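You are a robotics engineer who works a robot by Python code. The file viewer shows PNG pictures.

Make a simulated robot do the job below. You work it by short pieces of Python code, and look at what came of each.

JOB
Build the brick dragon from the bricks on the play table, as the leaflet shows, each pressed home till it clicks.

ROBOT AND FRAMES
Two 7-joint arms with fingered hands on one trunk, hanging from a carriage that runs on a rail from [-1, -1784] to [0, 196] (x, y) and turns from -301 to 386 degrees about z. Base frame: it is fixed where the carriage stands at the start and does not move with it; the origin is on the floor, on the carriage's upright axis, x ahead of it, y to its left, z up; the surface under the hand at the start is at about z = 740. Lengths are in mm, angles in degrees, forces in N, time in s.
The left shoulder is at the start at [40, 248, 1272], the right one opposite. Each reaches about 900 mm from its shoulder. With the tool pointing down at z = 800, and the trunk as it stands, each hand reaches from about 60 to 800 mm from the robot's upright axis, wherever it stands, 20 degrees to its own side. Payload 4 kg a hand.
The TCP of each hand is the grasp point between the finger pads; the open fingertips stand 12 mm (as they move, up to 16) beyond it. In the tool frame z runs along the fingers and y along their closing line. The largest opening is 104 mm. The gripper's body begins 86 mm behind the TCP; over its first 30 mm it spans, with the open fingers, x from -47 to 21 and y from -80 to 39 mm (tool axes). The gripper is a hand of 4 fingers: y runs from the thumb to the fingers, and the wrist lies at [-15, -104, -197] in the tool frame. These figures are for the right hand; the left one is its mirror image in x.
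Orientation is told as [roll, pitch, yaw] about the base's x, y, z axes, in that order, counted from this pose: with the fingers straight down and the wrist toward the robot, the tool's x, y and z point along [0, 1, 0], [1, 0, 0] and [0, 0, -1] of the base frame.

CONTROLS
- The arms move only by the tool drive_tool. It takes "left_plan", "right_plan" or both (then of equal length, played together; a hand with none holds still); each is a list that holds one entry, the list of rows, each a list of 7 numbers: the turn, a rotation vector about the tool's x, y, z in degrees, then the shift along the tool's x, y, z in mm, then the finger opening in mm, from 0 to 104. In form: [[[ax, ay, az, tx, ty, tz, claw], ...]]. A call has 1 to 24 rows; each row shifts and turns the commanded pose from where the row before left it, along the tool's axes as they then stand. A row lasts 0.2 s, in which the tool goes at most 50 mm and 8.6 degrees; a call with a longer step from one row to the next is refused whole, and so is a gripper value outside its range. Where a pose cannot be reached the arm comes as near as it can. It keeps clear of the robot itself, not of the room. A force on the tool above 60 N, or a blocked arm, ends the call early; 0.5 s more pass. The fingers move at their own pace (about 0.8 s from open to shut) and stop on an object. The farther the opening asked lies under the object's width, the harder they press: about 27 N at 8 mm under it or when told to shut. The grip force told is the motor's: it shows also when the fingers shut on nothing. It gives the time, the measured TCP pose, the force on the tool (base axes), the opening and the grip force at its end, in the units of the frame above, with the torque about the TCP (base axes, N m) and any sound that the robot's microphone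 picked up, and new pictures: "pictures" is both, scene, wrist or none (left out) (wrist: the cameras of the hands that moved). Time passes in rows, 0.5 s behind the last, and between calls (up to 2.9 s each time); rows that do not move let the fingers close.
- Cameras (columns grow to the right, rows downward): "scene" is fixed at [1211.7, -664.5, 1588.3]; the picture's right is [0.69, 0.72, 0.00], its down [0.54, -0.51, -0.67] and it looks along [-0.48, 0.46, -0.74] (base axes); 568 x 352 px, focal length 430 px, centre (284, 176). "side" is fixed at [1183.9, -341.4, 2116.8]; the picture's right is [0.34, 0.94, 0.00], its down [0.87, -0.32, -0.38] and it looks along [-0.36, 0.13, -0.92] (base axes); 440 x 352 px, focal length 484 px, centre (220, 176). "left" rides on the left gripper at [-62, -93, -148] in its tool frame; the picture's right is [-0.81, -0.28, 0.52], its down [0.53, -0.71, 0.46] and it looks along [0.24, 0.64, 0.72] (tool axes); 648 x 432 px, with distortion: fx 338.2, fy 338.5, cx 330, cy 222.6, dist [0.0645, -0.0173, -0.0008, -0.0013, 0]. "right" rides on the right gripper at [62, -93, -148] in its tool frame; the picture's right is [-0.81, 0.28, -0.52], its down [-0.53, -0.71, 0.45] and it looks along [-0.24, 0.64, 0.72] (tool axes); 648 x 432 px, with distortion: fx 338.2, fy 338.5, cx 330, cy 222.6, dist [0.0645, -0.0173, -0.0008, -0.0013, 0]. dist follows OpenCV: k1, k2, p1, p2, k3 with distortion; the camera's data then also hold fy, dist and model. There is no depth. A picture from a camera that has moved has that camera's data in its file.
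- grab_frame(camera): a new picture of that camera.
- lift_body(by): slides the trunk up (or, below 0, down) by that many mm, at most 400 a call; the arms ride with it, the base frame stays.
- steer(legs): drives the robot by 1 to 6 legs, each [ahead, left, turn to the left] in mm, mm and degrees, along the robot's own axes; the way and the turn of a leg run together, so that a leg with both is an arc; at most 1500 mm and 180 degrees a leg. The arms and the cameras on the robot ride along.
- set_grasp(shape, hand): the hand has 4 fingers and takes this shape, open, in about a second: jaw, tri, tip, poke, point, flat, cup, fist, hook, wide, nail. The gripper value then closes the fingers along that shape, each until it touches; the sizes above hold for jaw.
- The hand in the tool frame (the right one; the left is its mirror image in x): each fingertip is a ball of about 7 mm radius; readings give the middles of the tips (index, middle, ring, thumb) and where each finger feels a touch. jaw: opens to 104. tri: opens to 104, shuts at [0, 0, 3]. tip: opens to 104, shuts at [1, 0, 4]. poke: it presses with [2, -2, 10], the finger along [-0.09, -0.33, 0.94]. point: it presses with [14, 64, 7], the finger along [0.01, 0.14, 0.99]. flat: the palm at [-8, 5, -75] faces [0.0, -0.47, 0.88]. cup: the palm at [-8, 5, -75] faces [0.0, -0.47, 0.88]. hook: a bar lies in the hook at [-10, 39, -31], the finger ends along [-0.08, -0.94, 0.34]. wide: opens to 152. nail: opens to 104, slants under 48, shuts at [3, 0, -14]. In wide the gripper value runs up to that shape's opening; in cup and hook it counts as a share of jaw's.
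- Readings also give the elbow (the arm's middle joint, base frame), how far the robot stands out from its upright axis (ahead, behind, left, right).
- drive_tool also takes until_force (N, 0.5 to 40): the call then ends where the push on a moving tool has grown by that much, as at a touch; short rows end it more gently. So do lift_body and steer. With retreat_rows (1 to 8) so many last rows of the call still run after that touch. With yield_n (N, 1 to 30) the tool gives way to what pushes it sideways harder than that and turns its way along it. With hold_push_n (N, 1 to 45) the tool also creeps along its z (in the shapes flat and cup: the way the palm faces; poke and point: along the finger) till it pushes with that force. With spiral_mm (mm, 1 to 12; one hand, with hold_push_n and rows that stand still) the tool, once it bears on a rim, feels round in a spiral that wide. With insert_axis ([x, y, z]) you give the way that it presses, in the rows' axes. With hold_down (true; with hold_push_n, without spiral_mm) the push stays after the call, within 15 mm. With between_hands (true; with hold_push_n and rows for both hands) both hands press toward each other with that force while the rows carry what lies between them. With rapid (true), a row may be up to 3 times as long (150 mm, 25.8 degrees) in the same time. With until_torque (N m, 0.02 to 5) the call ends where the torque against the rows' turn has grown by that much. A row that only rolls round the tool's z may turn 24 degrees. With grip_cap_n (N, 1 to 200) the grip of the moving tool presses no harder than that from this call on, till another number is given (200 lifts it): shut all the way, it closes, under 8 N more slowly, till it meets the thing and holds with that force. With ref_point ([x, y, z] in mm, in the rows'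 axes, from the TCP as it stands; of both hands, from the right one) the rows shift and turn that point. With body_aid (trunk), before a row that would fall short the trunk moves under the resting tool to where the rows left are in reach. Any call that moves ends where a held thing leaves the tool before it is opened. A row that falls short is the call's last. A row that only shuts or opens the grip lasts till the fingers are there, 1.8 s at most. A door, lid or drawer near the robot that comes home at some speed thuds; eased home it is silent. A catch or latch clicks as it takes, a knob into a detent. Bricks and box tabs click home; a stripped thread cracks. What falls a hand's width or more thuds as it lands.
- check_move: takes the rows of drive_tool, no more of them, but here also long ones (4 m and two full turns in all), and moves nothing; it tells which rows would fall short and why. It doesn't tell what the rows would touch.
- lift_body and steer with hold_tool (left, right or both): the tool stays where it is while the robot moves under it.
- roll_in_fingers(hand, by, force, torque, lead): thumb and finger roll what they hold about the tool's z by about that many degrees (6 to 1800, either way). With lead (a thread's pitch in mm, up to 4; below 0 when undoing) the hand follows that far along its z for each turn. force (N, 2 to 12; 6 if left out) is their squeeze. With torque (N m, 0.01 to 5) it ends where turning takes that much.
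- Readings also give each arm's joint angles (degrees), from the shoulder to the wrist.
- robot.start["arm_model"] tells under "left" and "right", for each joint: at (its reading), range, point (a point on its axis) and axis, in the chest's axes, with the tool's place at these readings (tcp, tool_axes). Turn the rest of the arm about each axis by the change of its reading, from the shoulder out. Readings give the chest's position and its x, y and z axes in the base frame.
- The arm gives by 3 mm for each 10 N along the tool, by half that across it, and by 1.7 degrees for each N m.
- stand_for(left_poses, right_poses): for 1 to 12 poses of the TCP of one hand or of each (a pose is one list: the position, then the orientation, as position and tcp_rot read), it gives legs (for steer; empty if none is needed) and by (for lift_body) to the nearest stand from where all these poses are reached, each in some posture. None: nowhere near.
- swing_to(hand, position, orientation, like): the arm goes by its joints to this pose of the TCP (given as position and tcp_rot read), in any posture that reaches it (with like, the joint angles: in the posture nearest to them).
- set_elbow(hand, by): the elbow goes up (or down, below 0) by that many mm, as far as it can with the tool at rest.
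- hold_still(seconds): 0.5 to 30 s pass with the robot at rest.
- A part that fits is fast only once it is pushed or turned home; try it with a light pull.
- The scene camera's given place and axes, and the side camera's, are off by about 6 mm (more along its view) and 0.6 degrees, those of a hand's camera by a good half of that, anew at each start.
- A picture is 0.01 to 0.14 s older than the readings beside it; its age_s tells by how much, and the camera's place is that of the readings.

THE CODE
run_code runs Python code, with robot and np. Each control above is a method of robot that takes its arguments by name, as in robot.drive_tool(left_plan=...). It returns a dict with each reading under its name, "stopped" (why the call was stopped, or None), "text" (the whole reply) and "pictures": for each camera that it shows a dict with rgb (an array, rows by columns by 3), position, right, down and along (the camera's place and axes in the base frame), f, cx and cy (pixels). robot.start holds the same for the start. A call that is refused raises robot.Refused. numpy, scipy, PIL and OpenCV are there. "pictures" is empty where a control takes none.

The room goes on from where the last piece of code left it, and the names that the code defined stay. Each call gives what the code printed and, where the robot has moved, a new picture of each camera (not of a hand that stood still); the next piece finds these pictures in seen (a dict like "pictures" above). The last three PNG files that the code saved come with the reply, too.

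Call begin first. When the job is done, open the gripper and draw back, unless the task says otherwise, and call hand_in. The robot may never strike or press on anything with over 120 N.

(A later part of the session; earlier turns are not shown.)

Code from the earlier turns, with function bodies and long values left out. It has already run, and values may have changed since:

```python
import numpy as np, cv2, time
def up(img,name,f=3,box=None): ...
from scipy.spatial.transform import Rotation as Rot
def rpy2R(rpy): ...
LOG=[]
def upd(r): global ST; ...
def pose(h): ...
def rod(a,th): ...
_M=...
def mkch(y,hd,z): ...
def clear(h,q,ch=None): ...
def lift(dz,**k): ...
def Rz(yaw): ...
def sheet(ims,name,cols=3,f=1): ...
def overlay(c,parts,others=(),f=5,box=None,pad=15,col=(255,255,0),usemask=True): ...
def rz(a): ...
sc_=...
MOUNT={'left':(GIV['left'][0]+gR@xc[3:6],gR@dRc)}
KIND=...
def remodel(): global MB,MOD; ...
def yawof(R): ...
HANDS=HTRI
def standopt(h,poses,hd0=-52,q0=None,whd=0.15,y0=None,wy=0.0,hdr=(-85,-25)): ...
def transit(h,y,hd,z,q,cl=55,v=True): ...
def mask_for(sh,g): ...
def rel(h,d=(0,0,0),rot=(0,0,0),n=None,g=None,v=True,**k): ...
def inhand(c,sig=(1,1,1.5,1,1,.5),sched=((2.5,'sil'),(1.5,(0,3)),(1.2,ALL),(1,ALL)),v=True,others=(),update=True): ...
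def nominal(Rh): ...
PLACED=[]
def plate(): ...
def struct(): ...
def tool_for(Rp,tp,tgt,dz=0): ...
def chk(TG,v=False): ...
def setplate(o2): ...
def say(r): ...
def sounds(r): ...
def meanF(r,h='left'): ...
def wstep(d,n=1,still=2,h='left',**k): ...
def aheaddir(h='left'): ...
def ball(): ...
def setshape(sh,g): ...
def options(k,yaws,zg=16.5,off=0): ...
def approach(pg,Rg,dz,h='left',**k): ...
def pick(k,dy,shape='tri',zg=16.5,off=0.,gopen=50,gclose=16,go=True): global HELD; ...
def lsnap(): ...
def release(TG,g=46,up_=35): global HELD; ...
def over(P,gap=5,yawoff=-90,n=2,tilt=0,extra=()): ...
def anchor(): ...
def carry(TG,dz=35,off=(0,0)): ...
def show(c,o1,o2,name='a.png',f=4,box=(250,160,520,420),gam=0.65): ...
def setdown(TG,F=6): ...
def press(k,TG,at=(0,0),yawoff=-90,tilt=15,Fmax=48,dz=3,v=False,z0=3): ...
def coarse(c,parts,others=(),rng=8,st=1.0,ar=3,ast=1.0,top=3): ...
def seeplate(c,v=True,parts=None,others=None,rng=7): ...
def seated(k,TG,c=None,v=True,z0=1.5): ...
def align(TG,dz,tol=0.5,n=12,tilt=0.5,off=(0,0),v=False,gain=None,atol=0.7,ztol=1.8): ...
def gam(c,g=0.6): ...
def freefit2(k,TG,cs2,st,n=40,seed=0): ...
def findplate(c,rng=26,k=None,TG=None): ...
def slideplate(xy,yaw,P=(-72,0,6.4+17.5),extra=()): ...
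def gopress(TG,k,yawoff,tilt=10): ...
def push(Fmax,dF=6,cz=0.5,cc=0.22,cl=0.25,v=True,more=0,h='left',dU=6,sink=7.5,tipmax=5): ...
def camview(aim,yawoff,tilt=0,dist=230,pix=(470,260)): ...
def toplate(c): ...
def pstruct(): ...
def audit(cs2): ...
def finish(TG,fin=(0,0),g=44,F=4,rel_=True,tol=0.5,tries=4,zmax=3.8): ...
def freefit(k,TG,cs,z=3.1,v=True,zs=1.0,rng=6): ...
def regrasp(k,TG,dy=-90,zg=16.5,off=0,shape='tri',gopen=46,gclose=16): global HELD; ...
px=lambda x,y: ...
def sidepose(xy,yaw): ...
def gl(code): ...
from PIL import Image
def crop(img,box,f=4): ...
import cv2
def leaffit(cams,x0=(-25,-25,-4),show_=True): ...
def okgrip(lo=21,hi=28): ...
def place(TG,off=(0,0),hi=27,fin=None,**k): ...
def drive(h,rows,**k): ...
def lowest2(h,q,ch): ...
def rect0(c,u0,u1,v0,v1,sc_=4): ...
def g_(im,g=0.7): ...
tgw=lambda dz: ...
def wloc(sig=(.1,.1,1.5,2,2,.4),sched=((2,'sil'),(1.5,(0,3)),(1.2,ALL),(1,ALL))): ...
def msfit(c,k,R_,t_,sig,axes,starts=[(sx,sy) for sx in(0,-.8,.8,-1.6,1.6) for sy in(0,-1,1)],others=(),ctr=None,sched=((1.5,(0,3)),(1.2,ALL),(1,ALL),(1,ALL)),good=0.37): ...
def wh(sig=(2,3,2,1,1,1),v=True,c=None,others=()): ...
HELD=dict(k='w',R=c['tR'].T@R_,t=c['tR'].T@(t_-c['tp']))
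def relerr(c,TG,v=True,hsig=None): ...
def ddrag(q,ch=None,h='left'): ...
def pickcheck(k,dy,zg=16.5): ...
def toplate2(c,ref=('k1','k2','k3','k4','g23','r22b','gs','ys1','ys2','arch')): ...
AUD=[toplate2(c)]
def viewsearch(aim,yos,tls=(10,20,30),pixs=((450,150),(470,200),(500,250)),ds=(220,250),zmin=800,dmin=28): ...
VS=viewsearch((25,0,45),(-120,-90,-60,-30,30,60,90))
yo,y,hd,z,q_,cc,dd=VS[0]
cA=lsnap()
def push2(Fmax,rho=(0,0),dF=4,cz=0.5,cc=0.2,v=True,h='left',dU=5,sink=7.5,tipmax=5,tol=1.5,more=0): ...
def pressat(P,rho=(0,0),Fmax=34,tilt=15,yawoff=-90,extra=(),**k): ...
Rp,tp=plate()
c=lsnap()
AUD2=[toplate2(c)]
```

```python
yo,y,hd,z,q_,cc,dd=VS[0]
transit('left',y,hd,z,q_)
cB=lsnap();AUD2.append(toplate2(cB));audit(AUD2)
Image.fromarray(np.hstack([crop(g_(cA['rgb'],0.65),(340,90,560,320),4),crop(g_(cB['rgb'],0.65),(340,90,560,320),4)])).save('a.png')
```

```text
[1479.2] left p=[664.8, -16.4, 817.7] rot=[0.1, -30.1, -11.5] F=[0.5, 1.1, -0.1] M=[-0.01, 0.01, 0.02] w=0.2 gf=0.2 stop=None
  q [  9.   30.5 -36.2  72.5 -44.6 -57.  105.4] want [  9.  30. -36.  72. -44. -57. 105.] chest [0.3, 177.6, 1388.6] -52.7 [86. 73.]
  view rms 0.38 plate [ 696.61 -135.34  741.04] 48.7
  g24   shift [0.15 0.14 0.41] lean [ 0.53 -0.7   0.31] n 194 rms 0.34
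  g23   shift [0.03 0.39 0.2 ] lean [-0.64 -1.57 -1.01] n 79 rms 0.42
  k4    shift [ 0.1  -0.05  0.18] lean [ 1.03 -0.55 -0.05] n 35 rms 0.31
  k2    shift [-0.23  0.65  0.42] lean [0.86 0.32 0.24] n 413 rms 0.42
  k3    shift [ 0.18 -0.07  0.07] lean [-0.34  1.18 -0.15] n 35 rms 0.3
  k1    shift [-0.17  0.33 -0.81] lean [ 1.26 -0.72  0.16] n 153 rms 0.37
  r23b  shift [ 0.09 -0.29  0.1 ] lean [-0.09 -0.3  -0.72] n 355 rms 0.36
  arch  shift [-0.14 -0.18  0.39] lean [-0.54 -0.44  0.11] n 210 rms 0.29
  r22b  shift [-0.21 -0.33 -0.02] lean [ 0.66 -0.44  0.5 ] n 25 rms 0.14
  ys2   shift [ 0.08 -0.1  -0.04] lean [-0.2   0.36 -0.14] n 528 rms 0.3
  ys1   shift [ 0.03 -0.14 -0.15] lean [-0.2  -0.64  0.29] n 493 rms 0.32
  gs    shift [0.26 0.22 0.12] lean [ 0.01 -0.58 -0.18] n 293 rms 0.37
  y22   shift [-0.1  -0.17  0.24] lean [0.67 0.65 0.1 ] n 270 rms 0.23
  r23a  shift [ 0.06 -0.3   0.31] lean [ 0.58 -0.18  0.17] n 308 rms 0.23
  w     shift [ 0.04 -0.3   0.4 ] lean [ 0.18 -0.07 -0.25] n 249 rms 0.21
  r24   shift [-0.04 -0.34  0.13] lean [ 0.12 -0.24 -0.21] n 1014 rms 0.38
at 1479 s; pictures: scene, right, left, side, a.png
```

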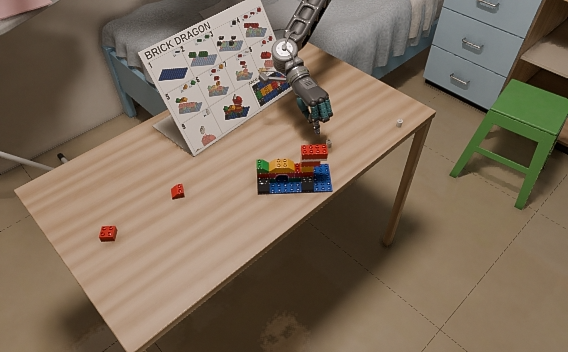

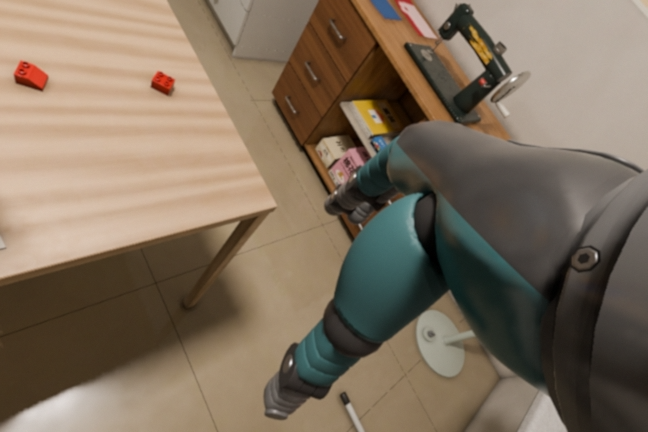

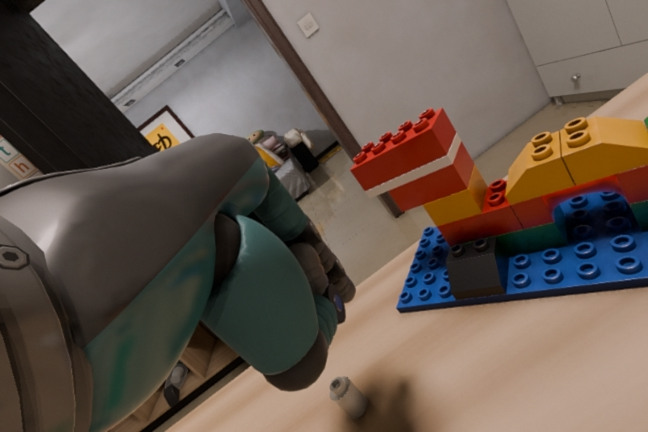

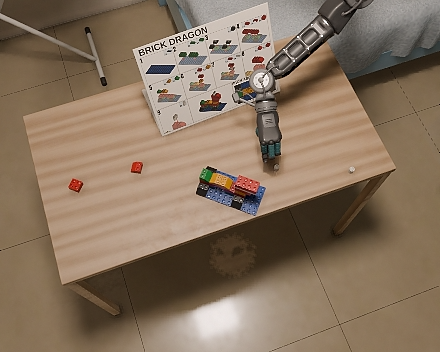

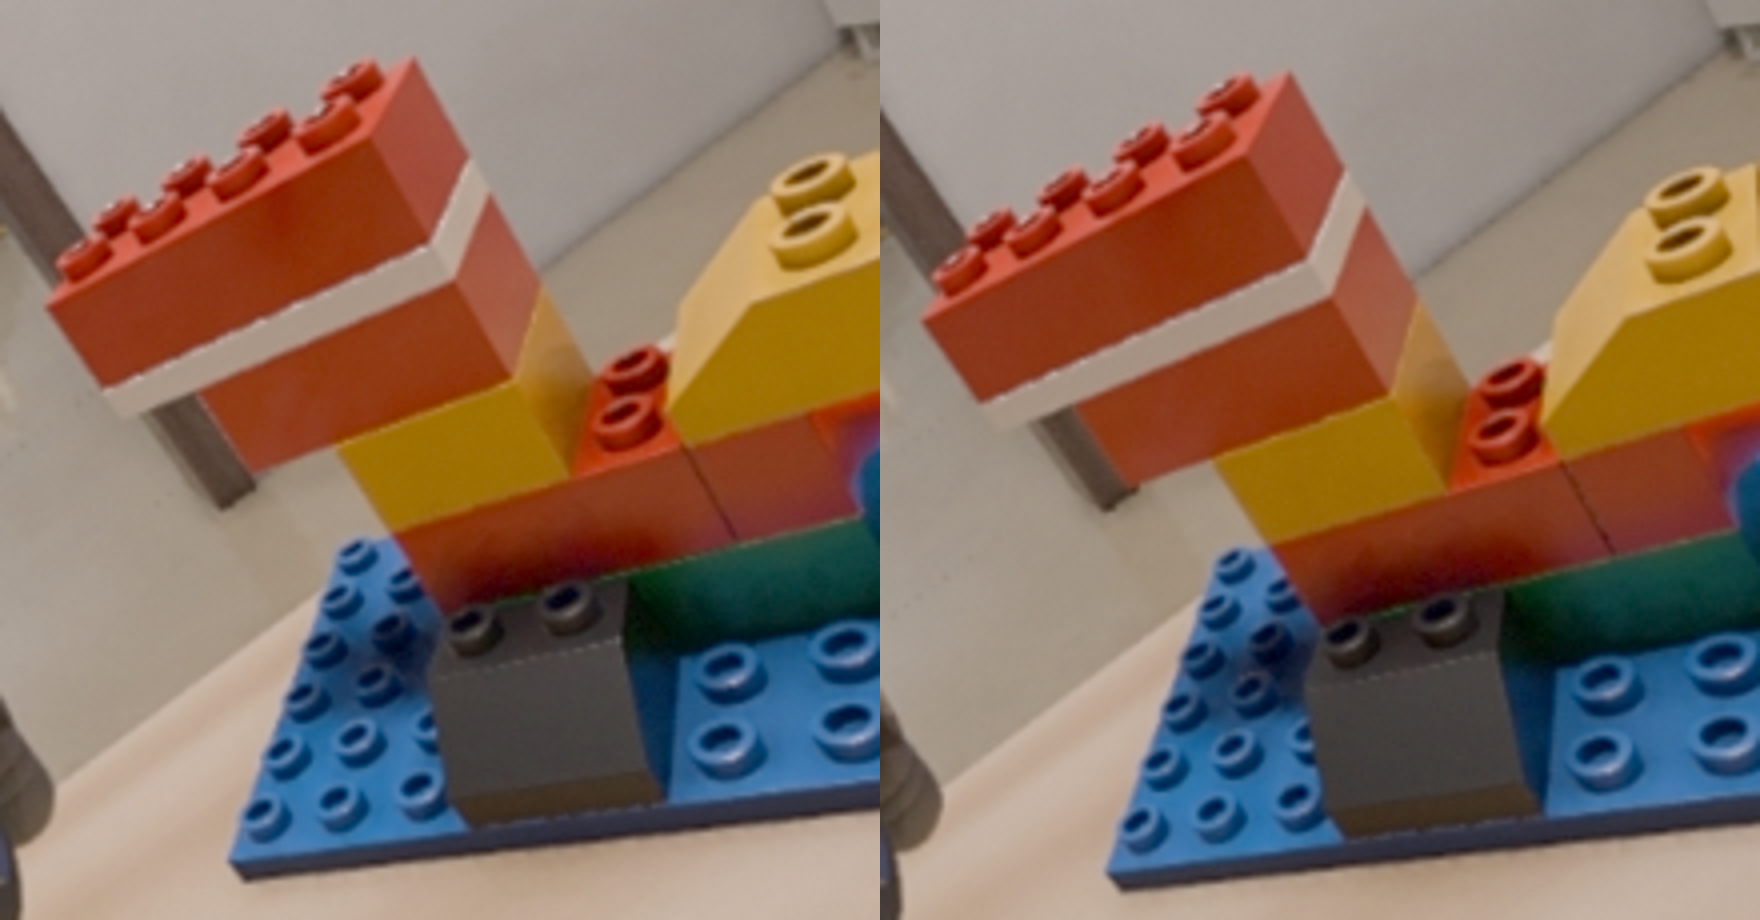

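```python
print(_M['left']['rg'])
assert pickcheck('r22a',-90)>30
pick('r22a',-90);okgrip(19,28);print(HELD['Rn'])
```

```text
[[ -66.  170.]
 [ -23.  147.]
 [-147.  147.]
 [   2.  144.]
 [-164.  164.]
 [-115.  115.]
 [-172.  172.]]
r22a -90 dragon clearance 267 cost 3.7 [ 20.  23. -40.  68.  -0. -48.  58.] -224 -57 1363
rail [-3.0, -224.7, -57.7] None
[1488.6] left p=[522.8, -575.0, 802.5] rot=[0.0, 0.1, -40.6] F=[-0.5, 0.2, -0.2] M=[0.01, 0.02, -0.01] w=0.2 gf=0.1 stop=None
  q [ 19.   26.9 -38.1  78.2   2.7 -55.2  56.2] want [ 19.  27. -38.  78.   2. -55.  56.] chest [-0.5, -226.4, 1362.9] -57.7 [77. 78.]
r22a [ 521.89 -574.01  740.5 ] 49.45 x [ 0.01 -0.    0.16 -0.62  1.27 -0.23] n 268 rms 0.31 in tool [ 1.02 -0.37 62.03]
   to go [-1.26 -0.21  8.17] rms 0.33
   to go [ 0.29 -0.16  9.09] rms 0.33
r22a [ 523.98 -572.94  740.67] 49.54 x [-0.    0.   -0.06  0.96  0.67 -0.07] n 90 rms 0.48 in tool [ 2.68 -0.66 15.95]
  [1496.6] z=757.2 F=[0.3, -0.2, 0.6] M=[0.0, 0.0, -0.03] w=21.1 gf=21.8 touch=[[-8.8, 13.1, 3.6], [8.6, 15.1, 4.0], None, [-0.2, -16.3, 2.9]] []
 inhand [ 2.93 -1.13 15.96] dev [-0.11  0.01  1.4 ] chg [-0.01 -0.07  1.64  0.25 -0.55  0.01] n 50 rms 0.64
  [1497.7] z=793.1 F=[-0.4, 0.1, 0.0] M=[-0.01, -0.04, -0.01] w=22.4 gf=23.6 touch=[[-8.1, 13.6, 3.9], [9.2, 15.1, 4.0], None, [0.2, -16.8, 2.8]] []
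 inhand [ 2.69 -1.   15.95] dev [-0.11  0.13  1.61] chg [ 0.    0.12  0.21 -0.27  0.12  0.  ] n 69 rms 0.57
[[ 1. -0. -0.]
 [-0. -1. -0.]
 [-0.  0. -1.]]
at 1498 s; pictures: scene, right, left, side, a.png
```

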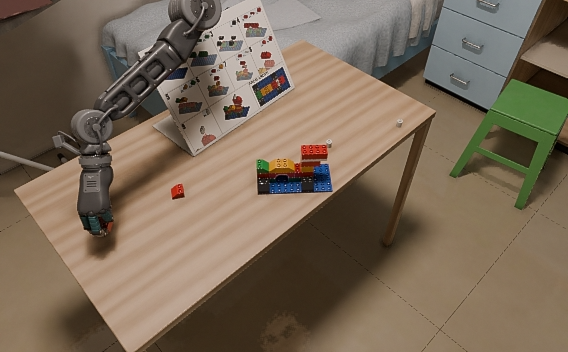

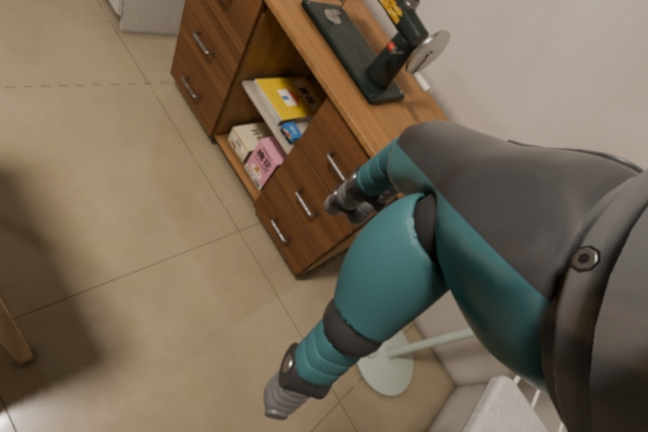

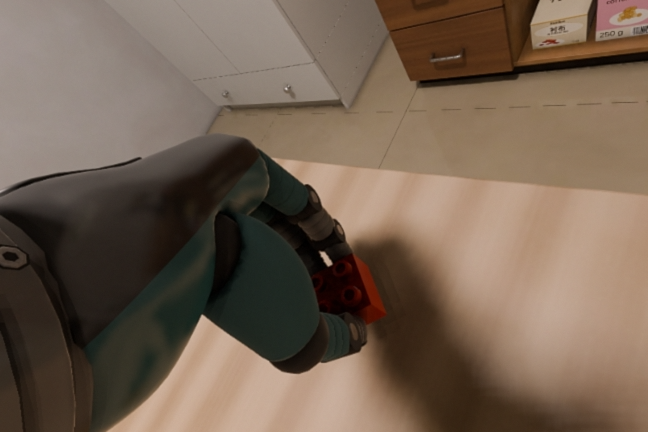

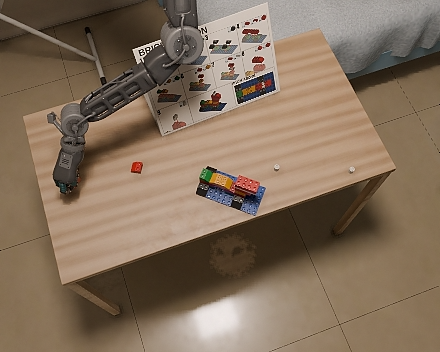

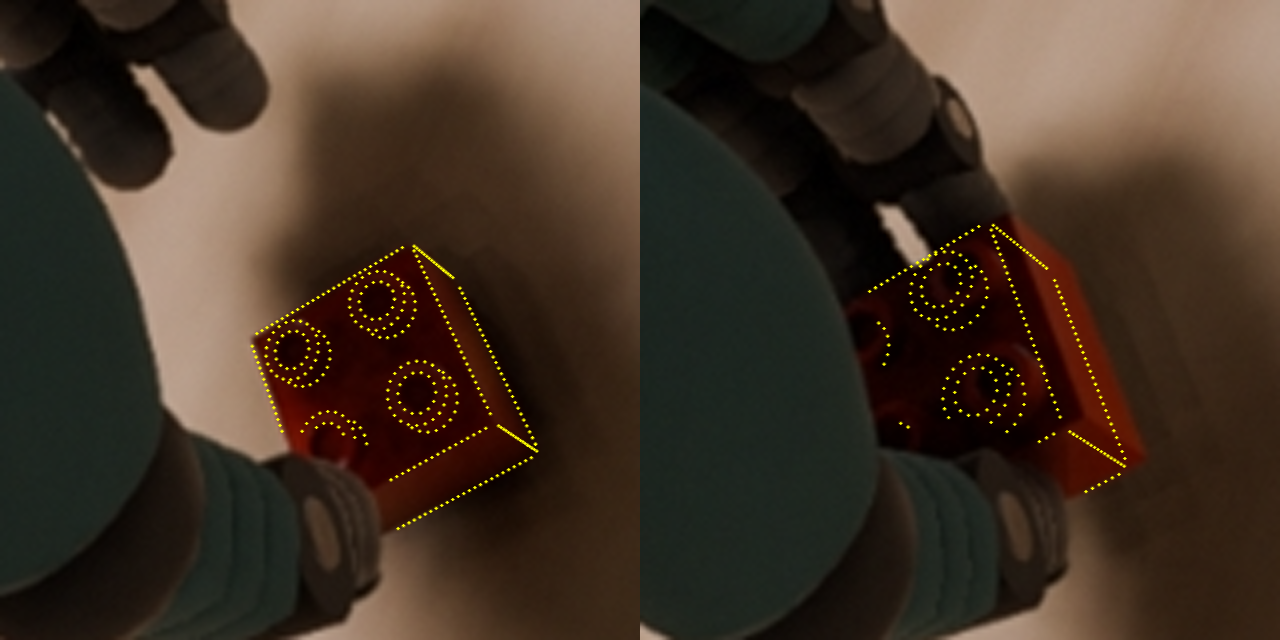

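```python
c=lsnap();HELD['R']=HELD['Rn'].copy();HELD['t']=np.array([0.,-1.,16.3])
o=msfit(c,'r22a',c['tR']@HELD['R'],c['tp']+c['tR']@HELD['t'],(.5,.7,2,1.5,1.5,.3),c['tR'],good=0.2,ctr=c['tp']+c['tR']@[0,0,3.5]);_,R_,t_=o['parts'][0]
HELD['R'],HELD['t']=c['tR'].T@R_,c['tR'].T@(t_-c['tp']);print(HELD['t'],Rot.from_matrix(HELD['R']@HELD['Rn'].T).as_rotvec(degrees=True),o['rms'],o['n'])
c_=dict(c);c_['rgb']=g_(c['rgb'],0.55)
sheet([overlay(c_,o['parts'],f=5,box=(260,200,420,360))],'a.png',1)
```

```text
[-0.18 -0.87 16.31] [0.03 0.62 1.78] 0.24723229771403835 216
at 1498 s; pictures: a.png
```

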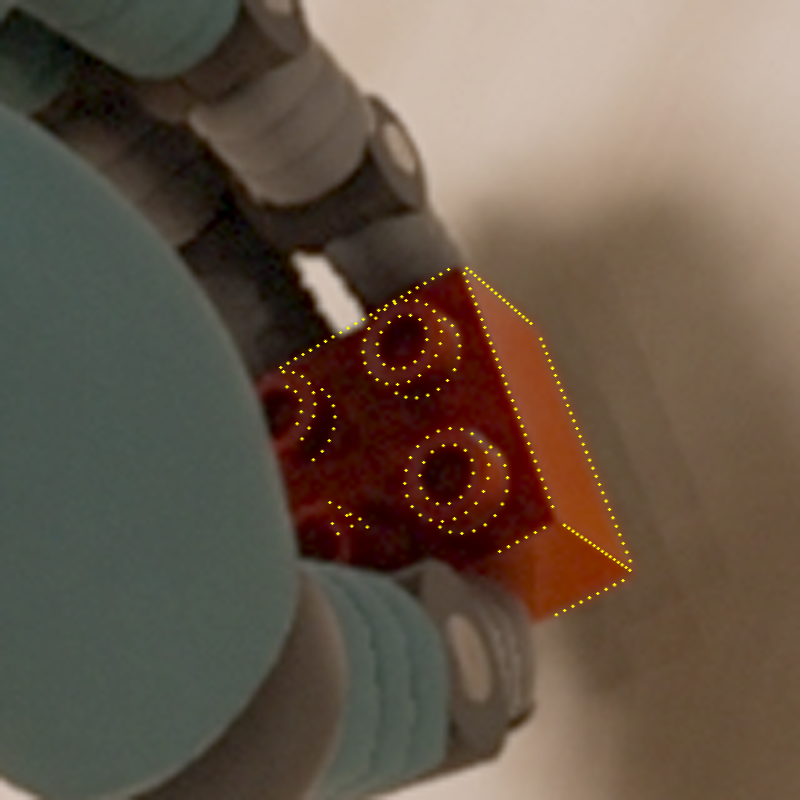

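```python
ZFREE=920
HELD['sig']=(.5,.5,2,1.2,1,.15)
TG=(32,0,108.8,0);nl=len(LOG)
place(TG,F=3)
print([l_ for t_ in LOG[nl:] for l_ in t_.split('\n') if 'heard' in l_])
```

```text
rail [1.5, 179.1, -52.2] None
[1506.9] left p=[718.2, -114.5, 906.9] rot=[-0.8, 0.0, -39.6] F=[0.7, 1.1, -0.6] M=[-0.01, 0.0, 0.01] w=21.8 gf=19.9 stop=None
  q [ 32.7  31.7 -20.   73.7  24.6 -63.1  22.5] want [ 33.  32. -21.  73.  25. -63.  23.] chest [-0.9, 180.5, 1299.4] -52.2 [160. 182.]
 plate [ 696.45 -135.87  740.36] 48.7 n 4034 rms 0.43
 inhand [ 0.13 -1.35 16.32] dev [0.22 0.26 2.34] chg [ 0.2  -0.36  0.56  0.38 -0.44  0.02] n 218 rms 0.28
  err [-1.38  0.3  41.09] ang [-0.22  0.49 -0.74] rms 0.3 0.43
  err [ 1.1   0.58 26.24] ang [-0.22  0.34  0.12] rms 0.28 0.42
  err [-0.48  0.57 26.41] ang [-0.17  0.27  0.82] rms 0.28 0.42
  err [-0.85  0.55 26.55] ang [-0.16  0.3   0.31] rms 0.29 0.42
  err [-0.52  0.31  8.19] ang [-0.16  0.28  0.26] rms 0.29 0.41
  err [0.01 0.13 8.08] ang [-0.17  0.28  0.21] rms 0.28 0.41
  down: True []
  now [ 0.31 -0.63  2.59] ang [-0.2  -0.17  0.1 ] inhand [ 0.3  -1.36 16.33] plate [ 696.22 -135.44  740.39] 48.64 F [0.6, 0.0, -0.2] rms 0.29 0.45
  open 43.1 []
  seated r22a [ 0.01 -0.    3.06] ang [0.22 0.06 0.04] n 299 rms 0.3 0.46 plate [ 696.37 -134.81  741.03] 48.61
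[]
at 1515 s; pictures: scene, right, left, side, b.png
```

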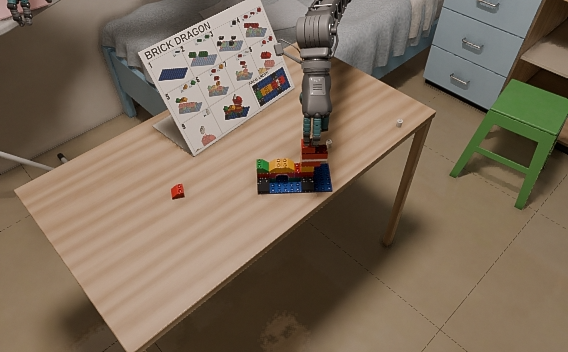

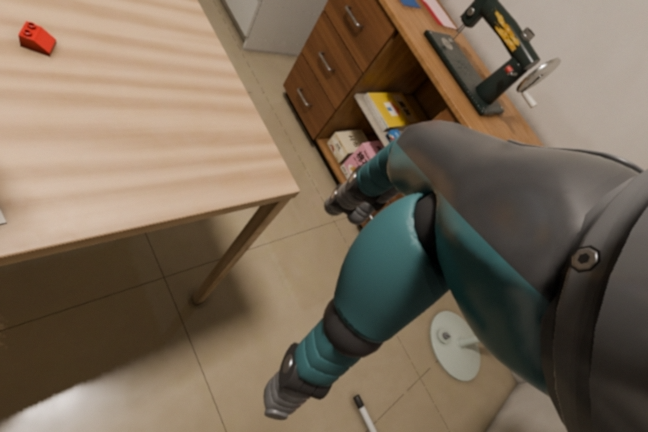

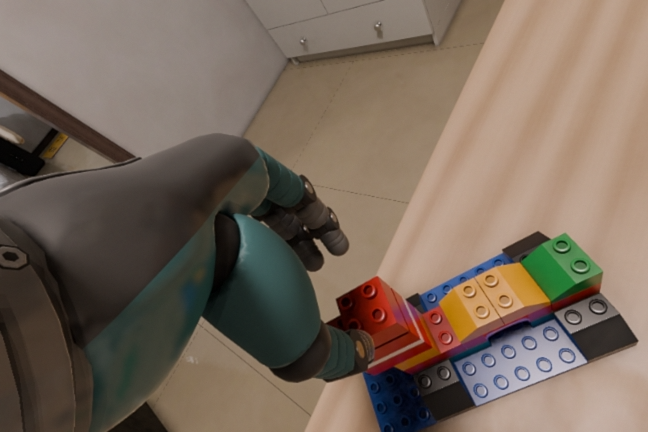

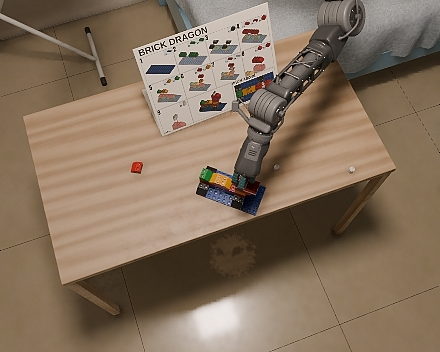

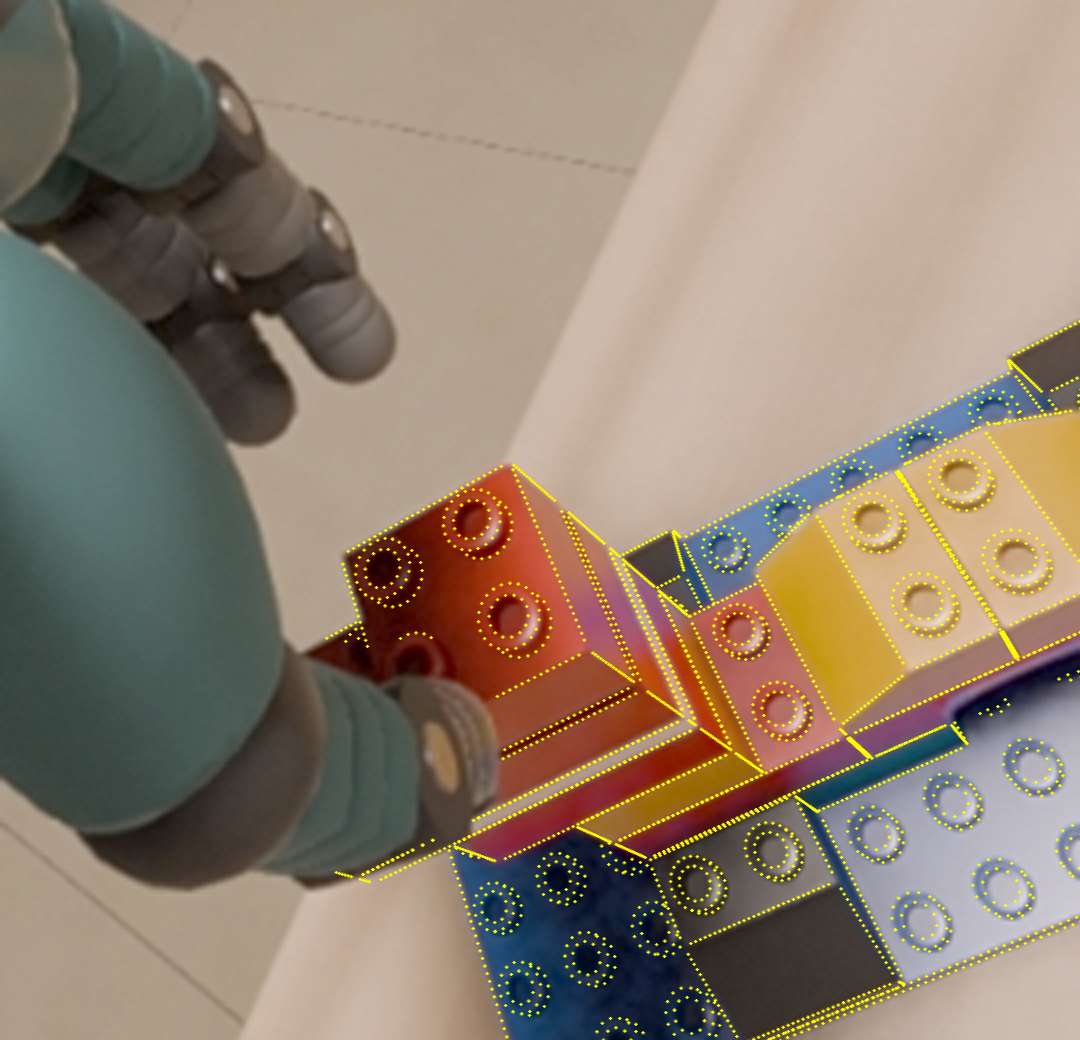

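```python
def press2(k,TG,at=(0,0),rho=(0,0),Fmax=34,z0=3,dz=3,**kw):
    P=np.array(TG[:3],float)+rz(TG[3])@[at[0],at[1],MOD[k]['h']+z0+dz];new=not any(p_[0]==k for p_ in PLACED)
    heard=pressat(P,rho,Fmax,extra=[(k,rz(TG[3]),np.array(TG[:3],float)+[0,0,z0])] if new else [],**kw)
    c,e,a,o1,o2=seated(k,TG);ck=any('click' in x for x in heard)
    if ck and new and abs(e[2])<1.2:PLACED.append((k,rz(TG[3]),np.array(TG[:3],float)))
    show(c,o1,o2,'b.png');return heard,c,e,a,o1,o2
heard,c,e,a,o1,o2=press2('r22a',TG,Fmax=32)
```

```text
ball [-0.22  0.21 11.6 ] rms 0.42 clear [164. 158.]
   down F(plate) [-0.5 -0.5  2.8] moved [-0.1  0.  -0.3] tip [-2.4, -0.1, 3.3] [] 
   down F(plate) [ 0.3 -0.8  5. ] moved [-0.1 -0.3 -0.2] tip [-2.4, -0.1, 3.3] [] 
   down F(plate) [1.4 0.4 6.8] moved [-0.1  0.3 -2. ] tip [-1.9, 0.7, 3.0] [] 
   down F(plate) [0.1 2.4 7.2] moved [ 0.7 -1.8 -2.6] tip [-3.5, -2.6, 1.9] [] 
   side F(plate) [-0.8  1.9  6.5] moved [ 0.5 -2.4 -3. ] tip [-4.5, -8.0, -1.0] [] 
   side F(plate) [0.1 0.5 6.5] moved [ 0.6 -2.  -3.1] tip [-4.5, -8.0, -1.0] [] 
   up F(plate) [-0.3 -0.5  3.9] moved [ 0.3 -0.3 -3.5] tip [-3.0, -4.3, 0.1] [] 
   up F(plate) [ 0.6 -0.8  1.4] moved [ 0.  -0.5 -2. ] tip [-1.9, 3.2, 4.0] [] 
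  push: peak [ 1.72 -1.64  7.24] worst side error 2.4 heard [] finger deflects
  seated r22a [ 0.01 -0.    2.34] ang [ 4.43 -1.98 -0.05] n 322 rms 0.38 0.41 plate [ 698.58 -134.41  741.24] 46.56
at 1531 s; pictures: scene, right, left, side, b.png
```

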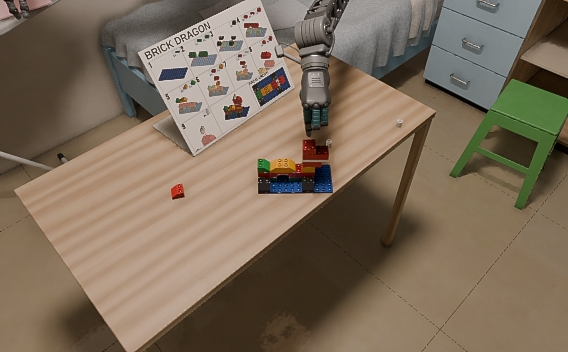

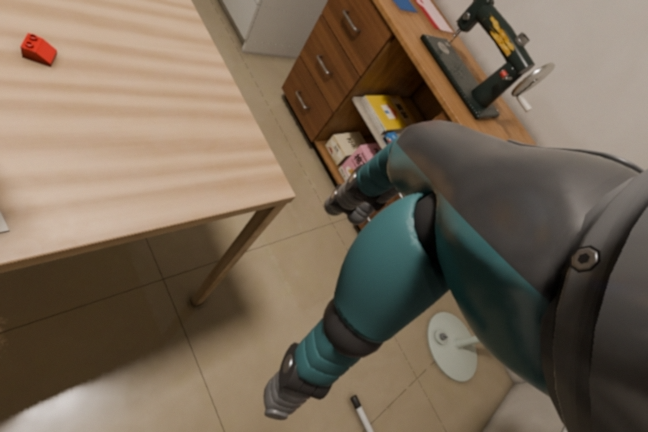

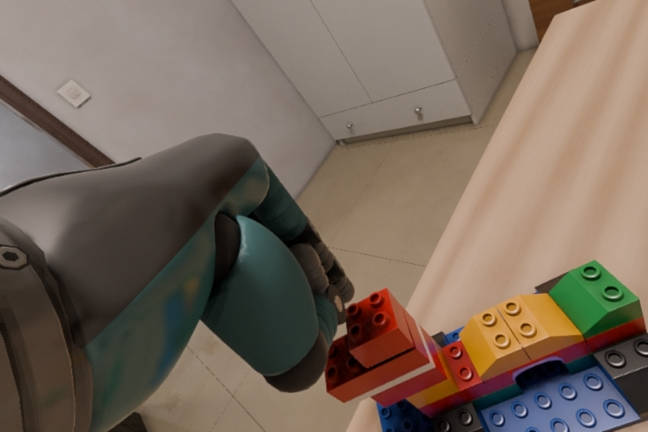

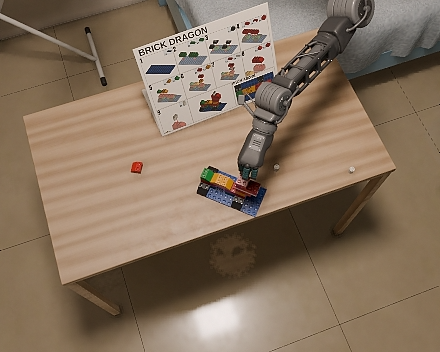

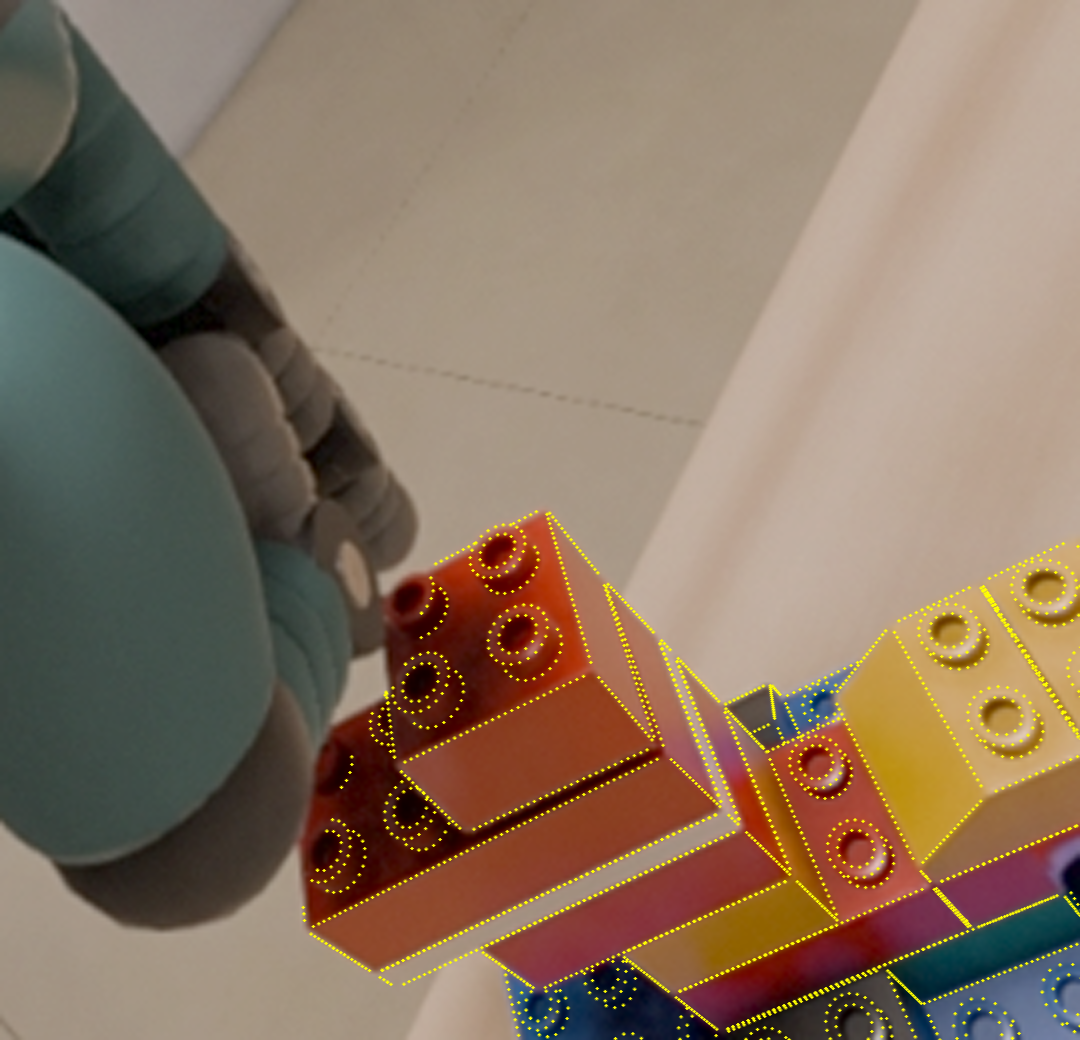

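```python
import re,ast
print(LOG[-1][:700])
def pv(t_,key):
    m_=re.search('^'+re.escape(key)+r': (.*)$',t_,re.M);return ast.literal_eval(m_.group(1)) if m_ else None
rows_=[]
for t_ in LOG:
    if 'left_shape: poke' in t_ and 'left_mean force' in t_:
        try:
            F_=np.array(pv(t_,'left_mean force'));R_=rpy2R(pv(t_,'left_tcp_rot'));tp_=pv(t_,'left_fingertips')[0]
        except Exception as ex: continue
        if F_[2]<3:continue
        yh=R_[:,1].copy();tl=np.degrees(np.arcsin(yh[2]));yh[2]=0;yh/=np.linalg.norm(yh);xh=R_[:,0]
        rows_.append([pv(t_,'clock'),F_[2],-F_@yh,-F_@xh,tp_[0],tp_[1],tp_[2],tl])
rows_=np.array(rows_);print(rows_.shape)
import matplotlib;matplotlib.use('Agg');import matplotlib.pyplot as plt
m_=np.abs(np.abs(rows_[:,7])-15)<2;Dd=rows_[m_]
fig,axs=plt.subplots(1,3,figsize=(16,5))
for a_,(i_,j_) in zip(axs,((5,2),(4,3),(5,6))):
    sc_=a_.scatter(Dd[:,i_],Dd[:,j_],c=Dd[:,1],cmap='jet');a_.grid();a_.set_xlabel(['t','Fz','Fy work','Fx work','tipx','tipy','tipz'][i_]);a_.set_ylabel(['t','Fz','Fy work','Fx work','tipx','tipy','tipz'][j_])
plt.colorbar(sc_);plt.savefig('a.png',dpi=80)
```

```text
clock: 1530.0
left_position: [719.4, -110.7, 878.8]
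left_tcp_rot: [0.1, -14.9, -41.5]
left_wrist_force: [-1.2, 1.8, 1.1]
left_mean force: [-1.0, 0.03, 1.37]
left_moment: [0.01, -0.02, -0.03]
left_gripper_width: 0.1
left_gripper_force: 0.1
left_shape: poke
left_fingertips: [[-1.9, 3.2, 4.0], [9.1, -4.3, -47.6], [25.2, -7.1, -55.2], [-5.9, -2.7, -41.0]]
left_touch: [[-2.1, 2.6, 7.8], -, -, -]
left_joint angles: [21.5, 32.3, -18.1, 79.1, 13.7, -44.4, 28.6]
left_elbow: [430.8, 302.4, 1051.7]
right_position: [27.0, -403.0, 1046.6]
right_tcp_rot: [0.0, 0.0, -51.9]
right_wrist_force: [0.6, 0.3, 1.2]
right_mean force: [0.41, -0.03, 0.21]
right_moment: [-0.01, 0.02, -0.01]
right_gripper_width: 102.8

(192, 8)
Traceback (most recent call last):
  File "code158", line 15, in <module>
    import matplotlib;matplotlib.use('Agg');import matplotlib.pyplot as plt
    ^^^^^^^^^^^^^^^^^
ModuleNotFoundError: No module named 'matplotlib'
at 1531 s; pictures: none, as the robot has not moved
```

```python
m_=np.abs(np.abs(rows_[:,7])-15)<2;Dd=rows_[m_];print(len(Dd))
img=np.full((600,1300,3),255,np.uint8)
for pi,(i_,j_,x0_,sx_) in enumerate(((5,2,0,28),(4,3,-2.3,100))):
    ox=320+650*pi;cv2.line(img,(ox-300,300),(ox+300,300),(0,0,0));cv2.line(img,(ox,0),(ox,600),(0,0,0))
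    for k_ in range(-5,6):cv2.putText(img,str(k_),(ox+3,300-50*k_),0,0.4,(0,0,0))
    for k_ in range(-10,11,1 if pi else 2):
        if abs(k_*sx_)<=300:cv2.putText(img,str(k_),(ox+int(k_*sx_),315),0,0.4,(0,0,0))
    for d_ in Dd:
        col=cv2.applyColorMap(np.uint8([[min(255,d_[1]*6)]]),cv2.COLORMAP_JET)[0,0][::-1]
        cv2.circle(img,(int(ox+(d_[i_]-x0_)*sx_),int(300-50*d_[j_])),5,tuple(int(x) for x in col),-1)
Image.fromarray(img).save('a.png')
for lo_,hi_ in((3,8),(8,15),(15,25),(25,50)):
    s_=Dd[(Dd[:,1]>=lo_)&(Dd[:,1]<hi_)];print(lo_,hi_,len(s_),'Fy=a*tipy+b',np.polyfit(s_[:,5],s_[:,2],1),'mean Fy',s_[:,2].mean().round(2),'sd',s_[:,2].std().round(2),'mean Fx',s_[:,3].mean().round(2),'sd',s_[:,3].std().round(2))
```

```text
109
3 8 36 Fy=a*tipy+b [ 0.17 -0.35] mean Fy -0.48 sd 1.11 mean Fx 0.05 sd 0.69
8 15 36 Fy=a*tipy+b [ 0.52 -0.47] mean Fy -0.18 sd 1.8 mean Fx 0.13 sd 0.79
15 25 31 Fy=a*tipy+b [ 0.85 -0.63] mean Fy 0.27 sd 2.01 mean Fx -0.11 sd 0.87
25 50 6 Fy=a*tipy+b [ 1.68 -1.72] mean Fy 0.23 sd 2.04 mean Fx -0.58 sd 0.7
at 1531 s; pictures: a.png
```

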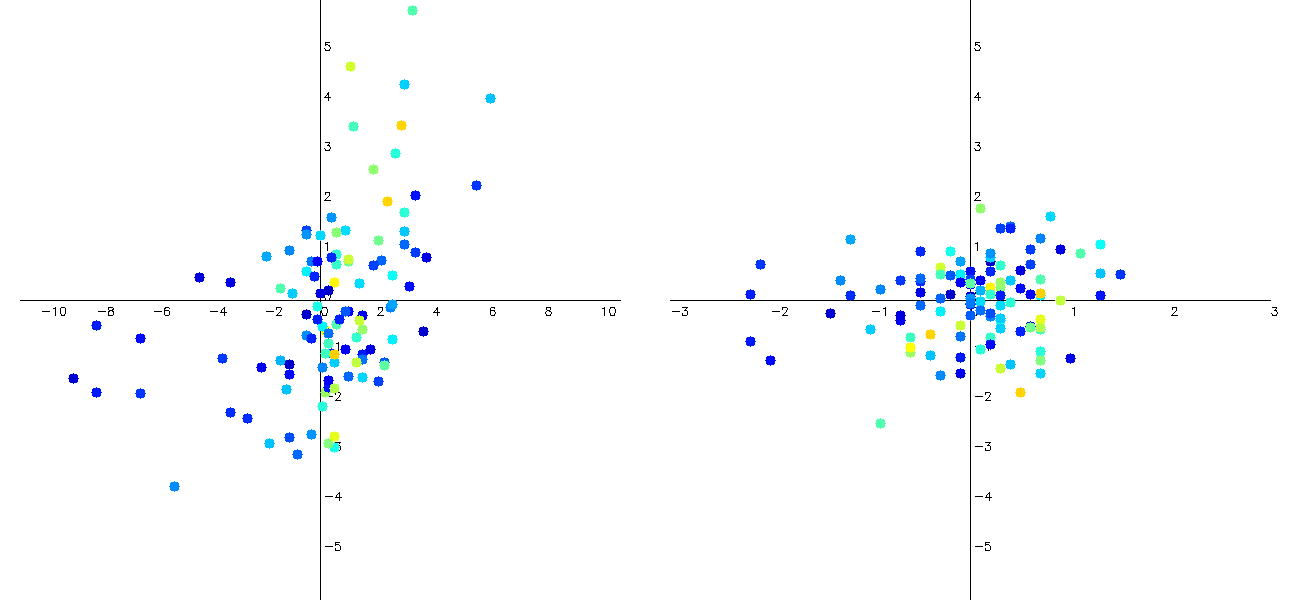

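```python
def push2(Fmax,rho=(0,0),dF=4.5,cz=0.5,cc=0.2,v=True,h='left',dU=5,sink=7.5,tipmax=7,more=0,y0=0.6):
    """rho[0]: wanted side force on the WORK along tool x per newton down"""
    Rp,_=plate();R_=pose(h)[1];xh=R_[:,0]*[1,1,0];xh/=np.linalg.norm(xh);yh=R_[:,1]*[1,1,0];yh/=np.linalg.norm(yh)
    u,_=aheaddir(h);r=wstep((0,0,0));F=meanF(r);p0=pose(h)[0];heard=[];Fp=F;why='';touched=False;top=0;tot=0.;st={'n':0,'max':0}
    def one(r,dFz,comp=1.):
        ex=-F@xh-rho[0]*max(F[2],0);fy=-F@yh;dl=r[h+'_fingertips'][0][1]-y0;st['max']=max(st['max'],np.hypot(ex,fy))
        dy=np.clip(0.5*dl,-1.6,1.6) if abs(dl)>1.1 else 0.
        if dl*fy<0 and abs(fy)>1.5:dy=0.3*dy-0.15*fy
        if F[2]<2:dy=0
        if (abs(ex)>1.5 or (abs(dl)>2.2 and dl*fy>0 and abs(fy)>1.5)) and F[2]>3 and st['n']<2:
            st['n']+=1;d=-xh*np.clip(0.4*ex,-1.2,1.2)+yh*dy;tag='side'
        else:
            st['n']=0;tag='down' if dFz>0 else 'up'
            d=np.array([0,0,-cz*dFz])-u*cc*dFz*comp*(1 if F[2]>4 else 0.4)+(xh*(-0.25*ex+0.45*rho[0]*dFz)+yh*dy*0.8)*(1 if F[2]>2 else 0)
            if F[2]<1.5 and dFz>0:d[:2]=0;d[2]=-1.5
        r=wstep(d,n=1);sn=sounds(r);heard.extend(sn);Fn=meanF(r);mv=pose(h)[0]-p0
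        if v:print(f"   {tag:4s} Fz {Fn[2]:5.1f} fx {-Fn@xh:5.1f} fy {-Fn@yh:5.1f} hand",np.round([mv@xh,mv@yh,mv[2]],1),'tip',r[h+'_fingertips'][0],'touch',(r.get(h+'_touch') or [None])[0],sn,r['stopped'] or '')
        return r,d,sn,tag
    clicked=False
    for i in range(45):
        r,d,sn,tag=one(r,min(dF,max(Fmax-F[2],1)));tot+=d[2];F=meanF(r)
        if not touched and F[2]>1.5:touched=True;p0=pose(h)[0]
        if F[2]>Fp[2]:Fp=F
        if any('pop' in x for x in sn):why='pop';break
        if any('click' in x for x in sn):clicked=True
        if clicked:
            if more<=0:break
            more-=1
        mv=pose(h)[0]-p0
        if abs(r[h+'_fingertips'][0][1]-y0)>tipmax:why='finger deflects';break
        if r['stopped'] or tot<-45 or np.linalg.norm(mv[:2])>7 or -mv[2]>sink:why='moved/stop';break
        if F[2]>Fmax-1.5 and tag=='down':
            top+=1
            if top>=2:why='at max';break
    first=True
    for i in range(30):
        if F[2]<1.5:break
        r,d,sn,tag=one(r,-min(dU,F[2]+1),comp=0.7 if first else 1.);F=meanF(r)
        if tag=='up':first=False
    print('  push: peak',Fp,'worst side error',round(st['max'],1),'heard',heard,why)
    return heard
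heard,c,e,a,o1,o2=press2('r22a',TG,Fmax=32,z0=2.3)
```

```text
ball [ 0.06  0.42 12.69] rms 0.43 clear [174. 158.]
   down Fz   3.3 fx   1.3 fy   0.7 hand [ 0.3  0.3 -0.2] tip [-2.3, 0.5, 3.5] touch [-1.1, 2.5, 8.2] [] 
   down Fz   7.0 fx   0.4 fy   1.3 hand [ 1.5  2.2 -1. ] tip [-2.7, 0.3, 3.5] touch [-1.2, 2.6, 8.9] [] 
   down Fz  10.3 fx   0.3 fy   1.7 hand [ 1.6  2.2 -0.4] tip [-2.7, 0.3, 3.5] touch [-3.8, 2.5, 9.4] [] 
   down Fz  12.1 fx  -0.5 fy   1.5 hand [ 1.4  1.7 -0.5] tip [-2.7, 0.3, 3.5] touch [-3.8, 3.1, 9.9] [] 
   down Fz  14.7 fx  -1.0 fy   2.2 hand [ 1.5  1.7 -0.6] tip [-1.4, 0.5, 3.2] touch [-4.1, 2.2, 10.6] [] 
   down Fz  16.5 fx  -0.8 fy   1.7 hand [ 0.2  0.6 -1. ] tip [-1.4, 0.5, 3.2] touch [-4.2, 4.1, 10.1] [] 
   down Fz  18.9 fx   0.3 fy   1.9 hand [ 0.3  0.6 -1. ] tip [-1.4, 0.5, 3.2] touch [-3.8, 4.0, 10.0] [] 
   down Fz  23.1 fx  -0.3 fy   2.5 hand [ 0.2  0.2 -1. ] tip [-2.0, 2.8, 4.3] touch [-4.0, 4.1, 11.8] [] 
   down Fz  24.3 fx  -1.0 fy   2.0 hand [ 1.2  1.7 -3.3] tip [-3.7, -1.0, 2.5] touch [-3.5, 2.4, 9.9] ['heard: click'] 
   up   Fz  21.2 fx  -0.6 fy   1.8 hand [ 1.   1.1 -3.5] tip [-2.3, -0.4, 3.2] touch [-3.6, 2.7, 9.6] [] 
   up   Fz  17.5 fx  -0.4 fy   2.2 hand [ 1.3 -1.2 -2.9] tip [-1.9, 0.3, 3.0] touch [-3.5, 4.4, 9.9] [] 
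   up   Fz  14.6 fx  -0.6 fy   2.7 hand [ 0.6 -1.3 -1.9] tip [-2.1, 3.6, 3.5] touch [-2.3, 5.5, 9.9] [] 
   side Fz  15.8 fx   1.6 fy   2.8 hand [ 1.4  2.  -1.5] tip [-2.1, 0.7, 2.8] touch [-4.1, 4.0, 10.8] [] 
   side Fz  15.2 fx   0.8 fy   0.8 hand [ 2.5  1.5 -1.4] tip [-2.0, -0.1, 3.3] touch [-4.9, 3.3, 10.3] [] 
   up   Fz  13.0 fx   0.8 fy   0.7 hand [ 2.6  2.  -1.3] tip [-1.9, -0.4, 1.5] touch [-4.0, 1.3, 10.2] [] 
   up   Fz   7.5 fx  -0.9 fy  -1.8 hand [ 1.   3.2 -1.8] tip [-2.5, -4.7, 1.7] touch [-6.4, -2.5, 9.6] [] 
   side Fz   8.2 fx  -0.3 fy  -0.3 hand [ 1.   0.5 -2.4] tip [-2.9, -3.2, 2.0] touch [-4.7, -0.7, 8.6] [] 
   up   Fz   5.2 fx   0.2 fy   0.2 hand [ 1.5 -1.2 -2.7] tip [-3.0, -1.5, 2.2] touch [-5.5, -0.2, 7.6] [] 
   up   Fz   2.2 fx  -0.1 fy   0.5 hand [ 1.7 -1.5 -2.5] tip [-2.2, 2.6, 3.5] touch [-3.4, 1.3, 7.8] [] 
   up   Fz   1.1 fx  -0.1 fy  -0.4 hand [ 1.5 -1.2 -2.2] tip [-1.6, 2.4, 3.7] touch [-3.6, 5.2, 11.7] [] 
  push: peak [-0.71  2.1  24.27] worst side error 3.2 heard ['heard: click'] 
  seated r22a [ 0.    0.   -0.19] ang [ 0.2  -0.2  -0.09] n 308 rms 0.29 0.41 plate [ 700.98 -133.53  740.66] 45.95
at 1554 s; pictures: scene, right, side, b.png
```

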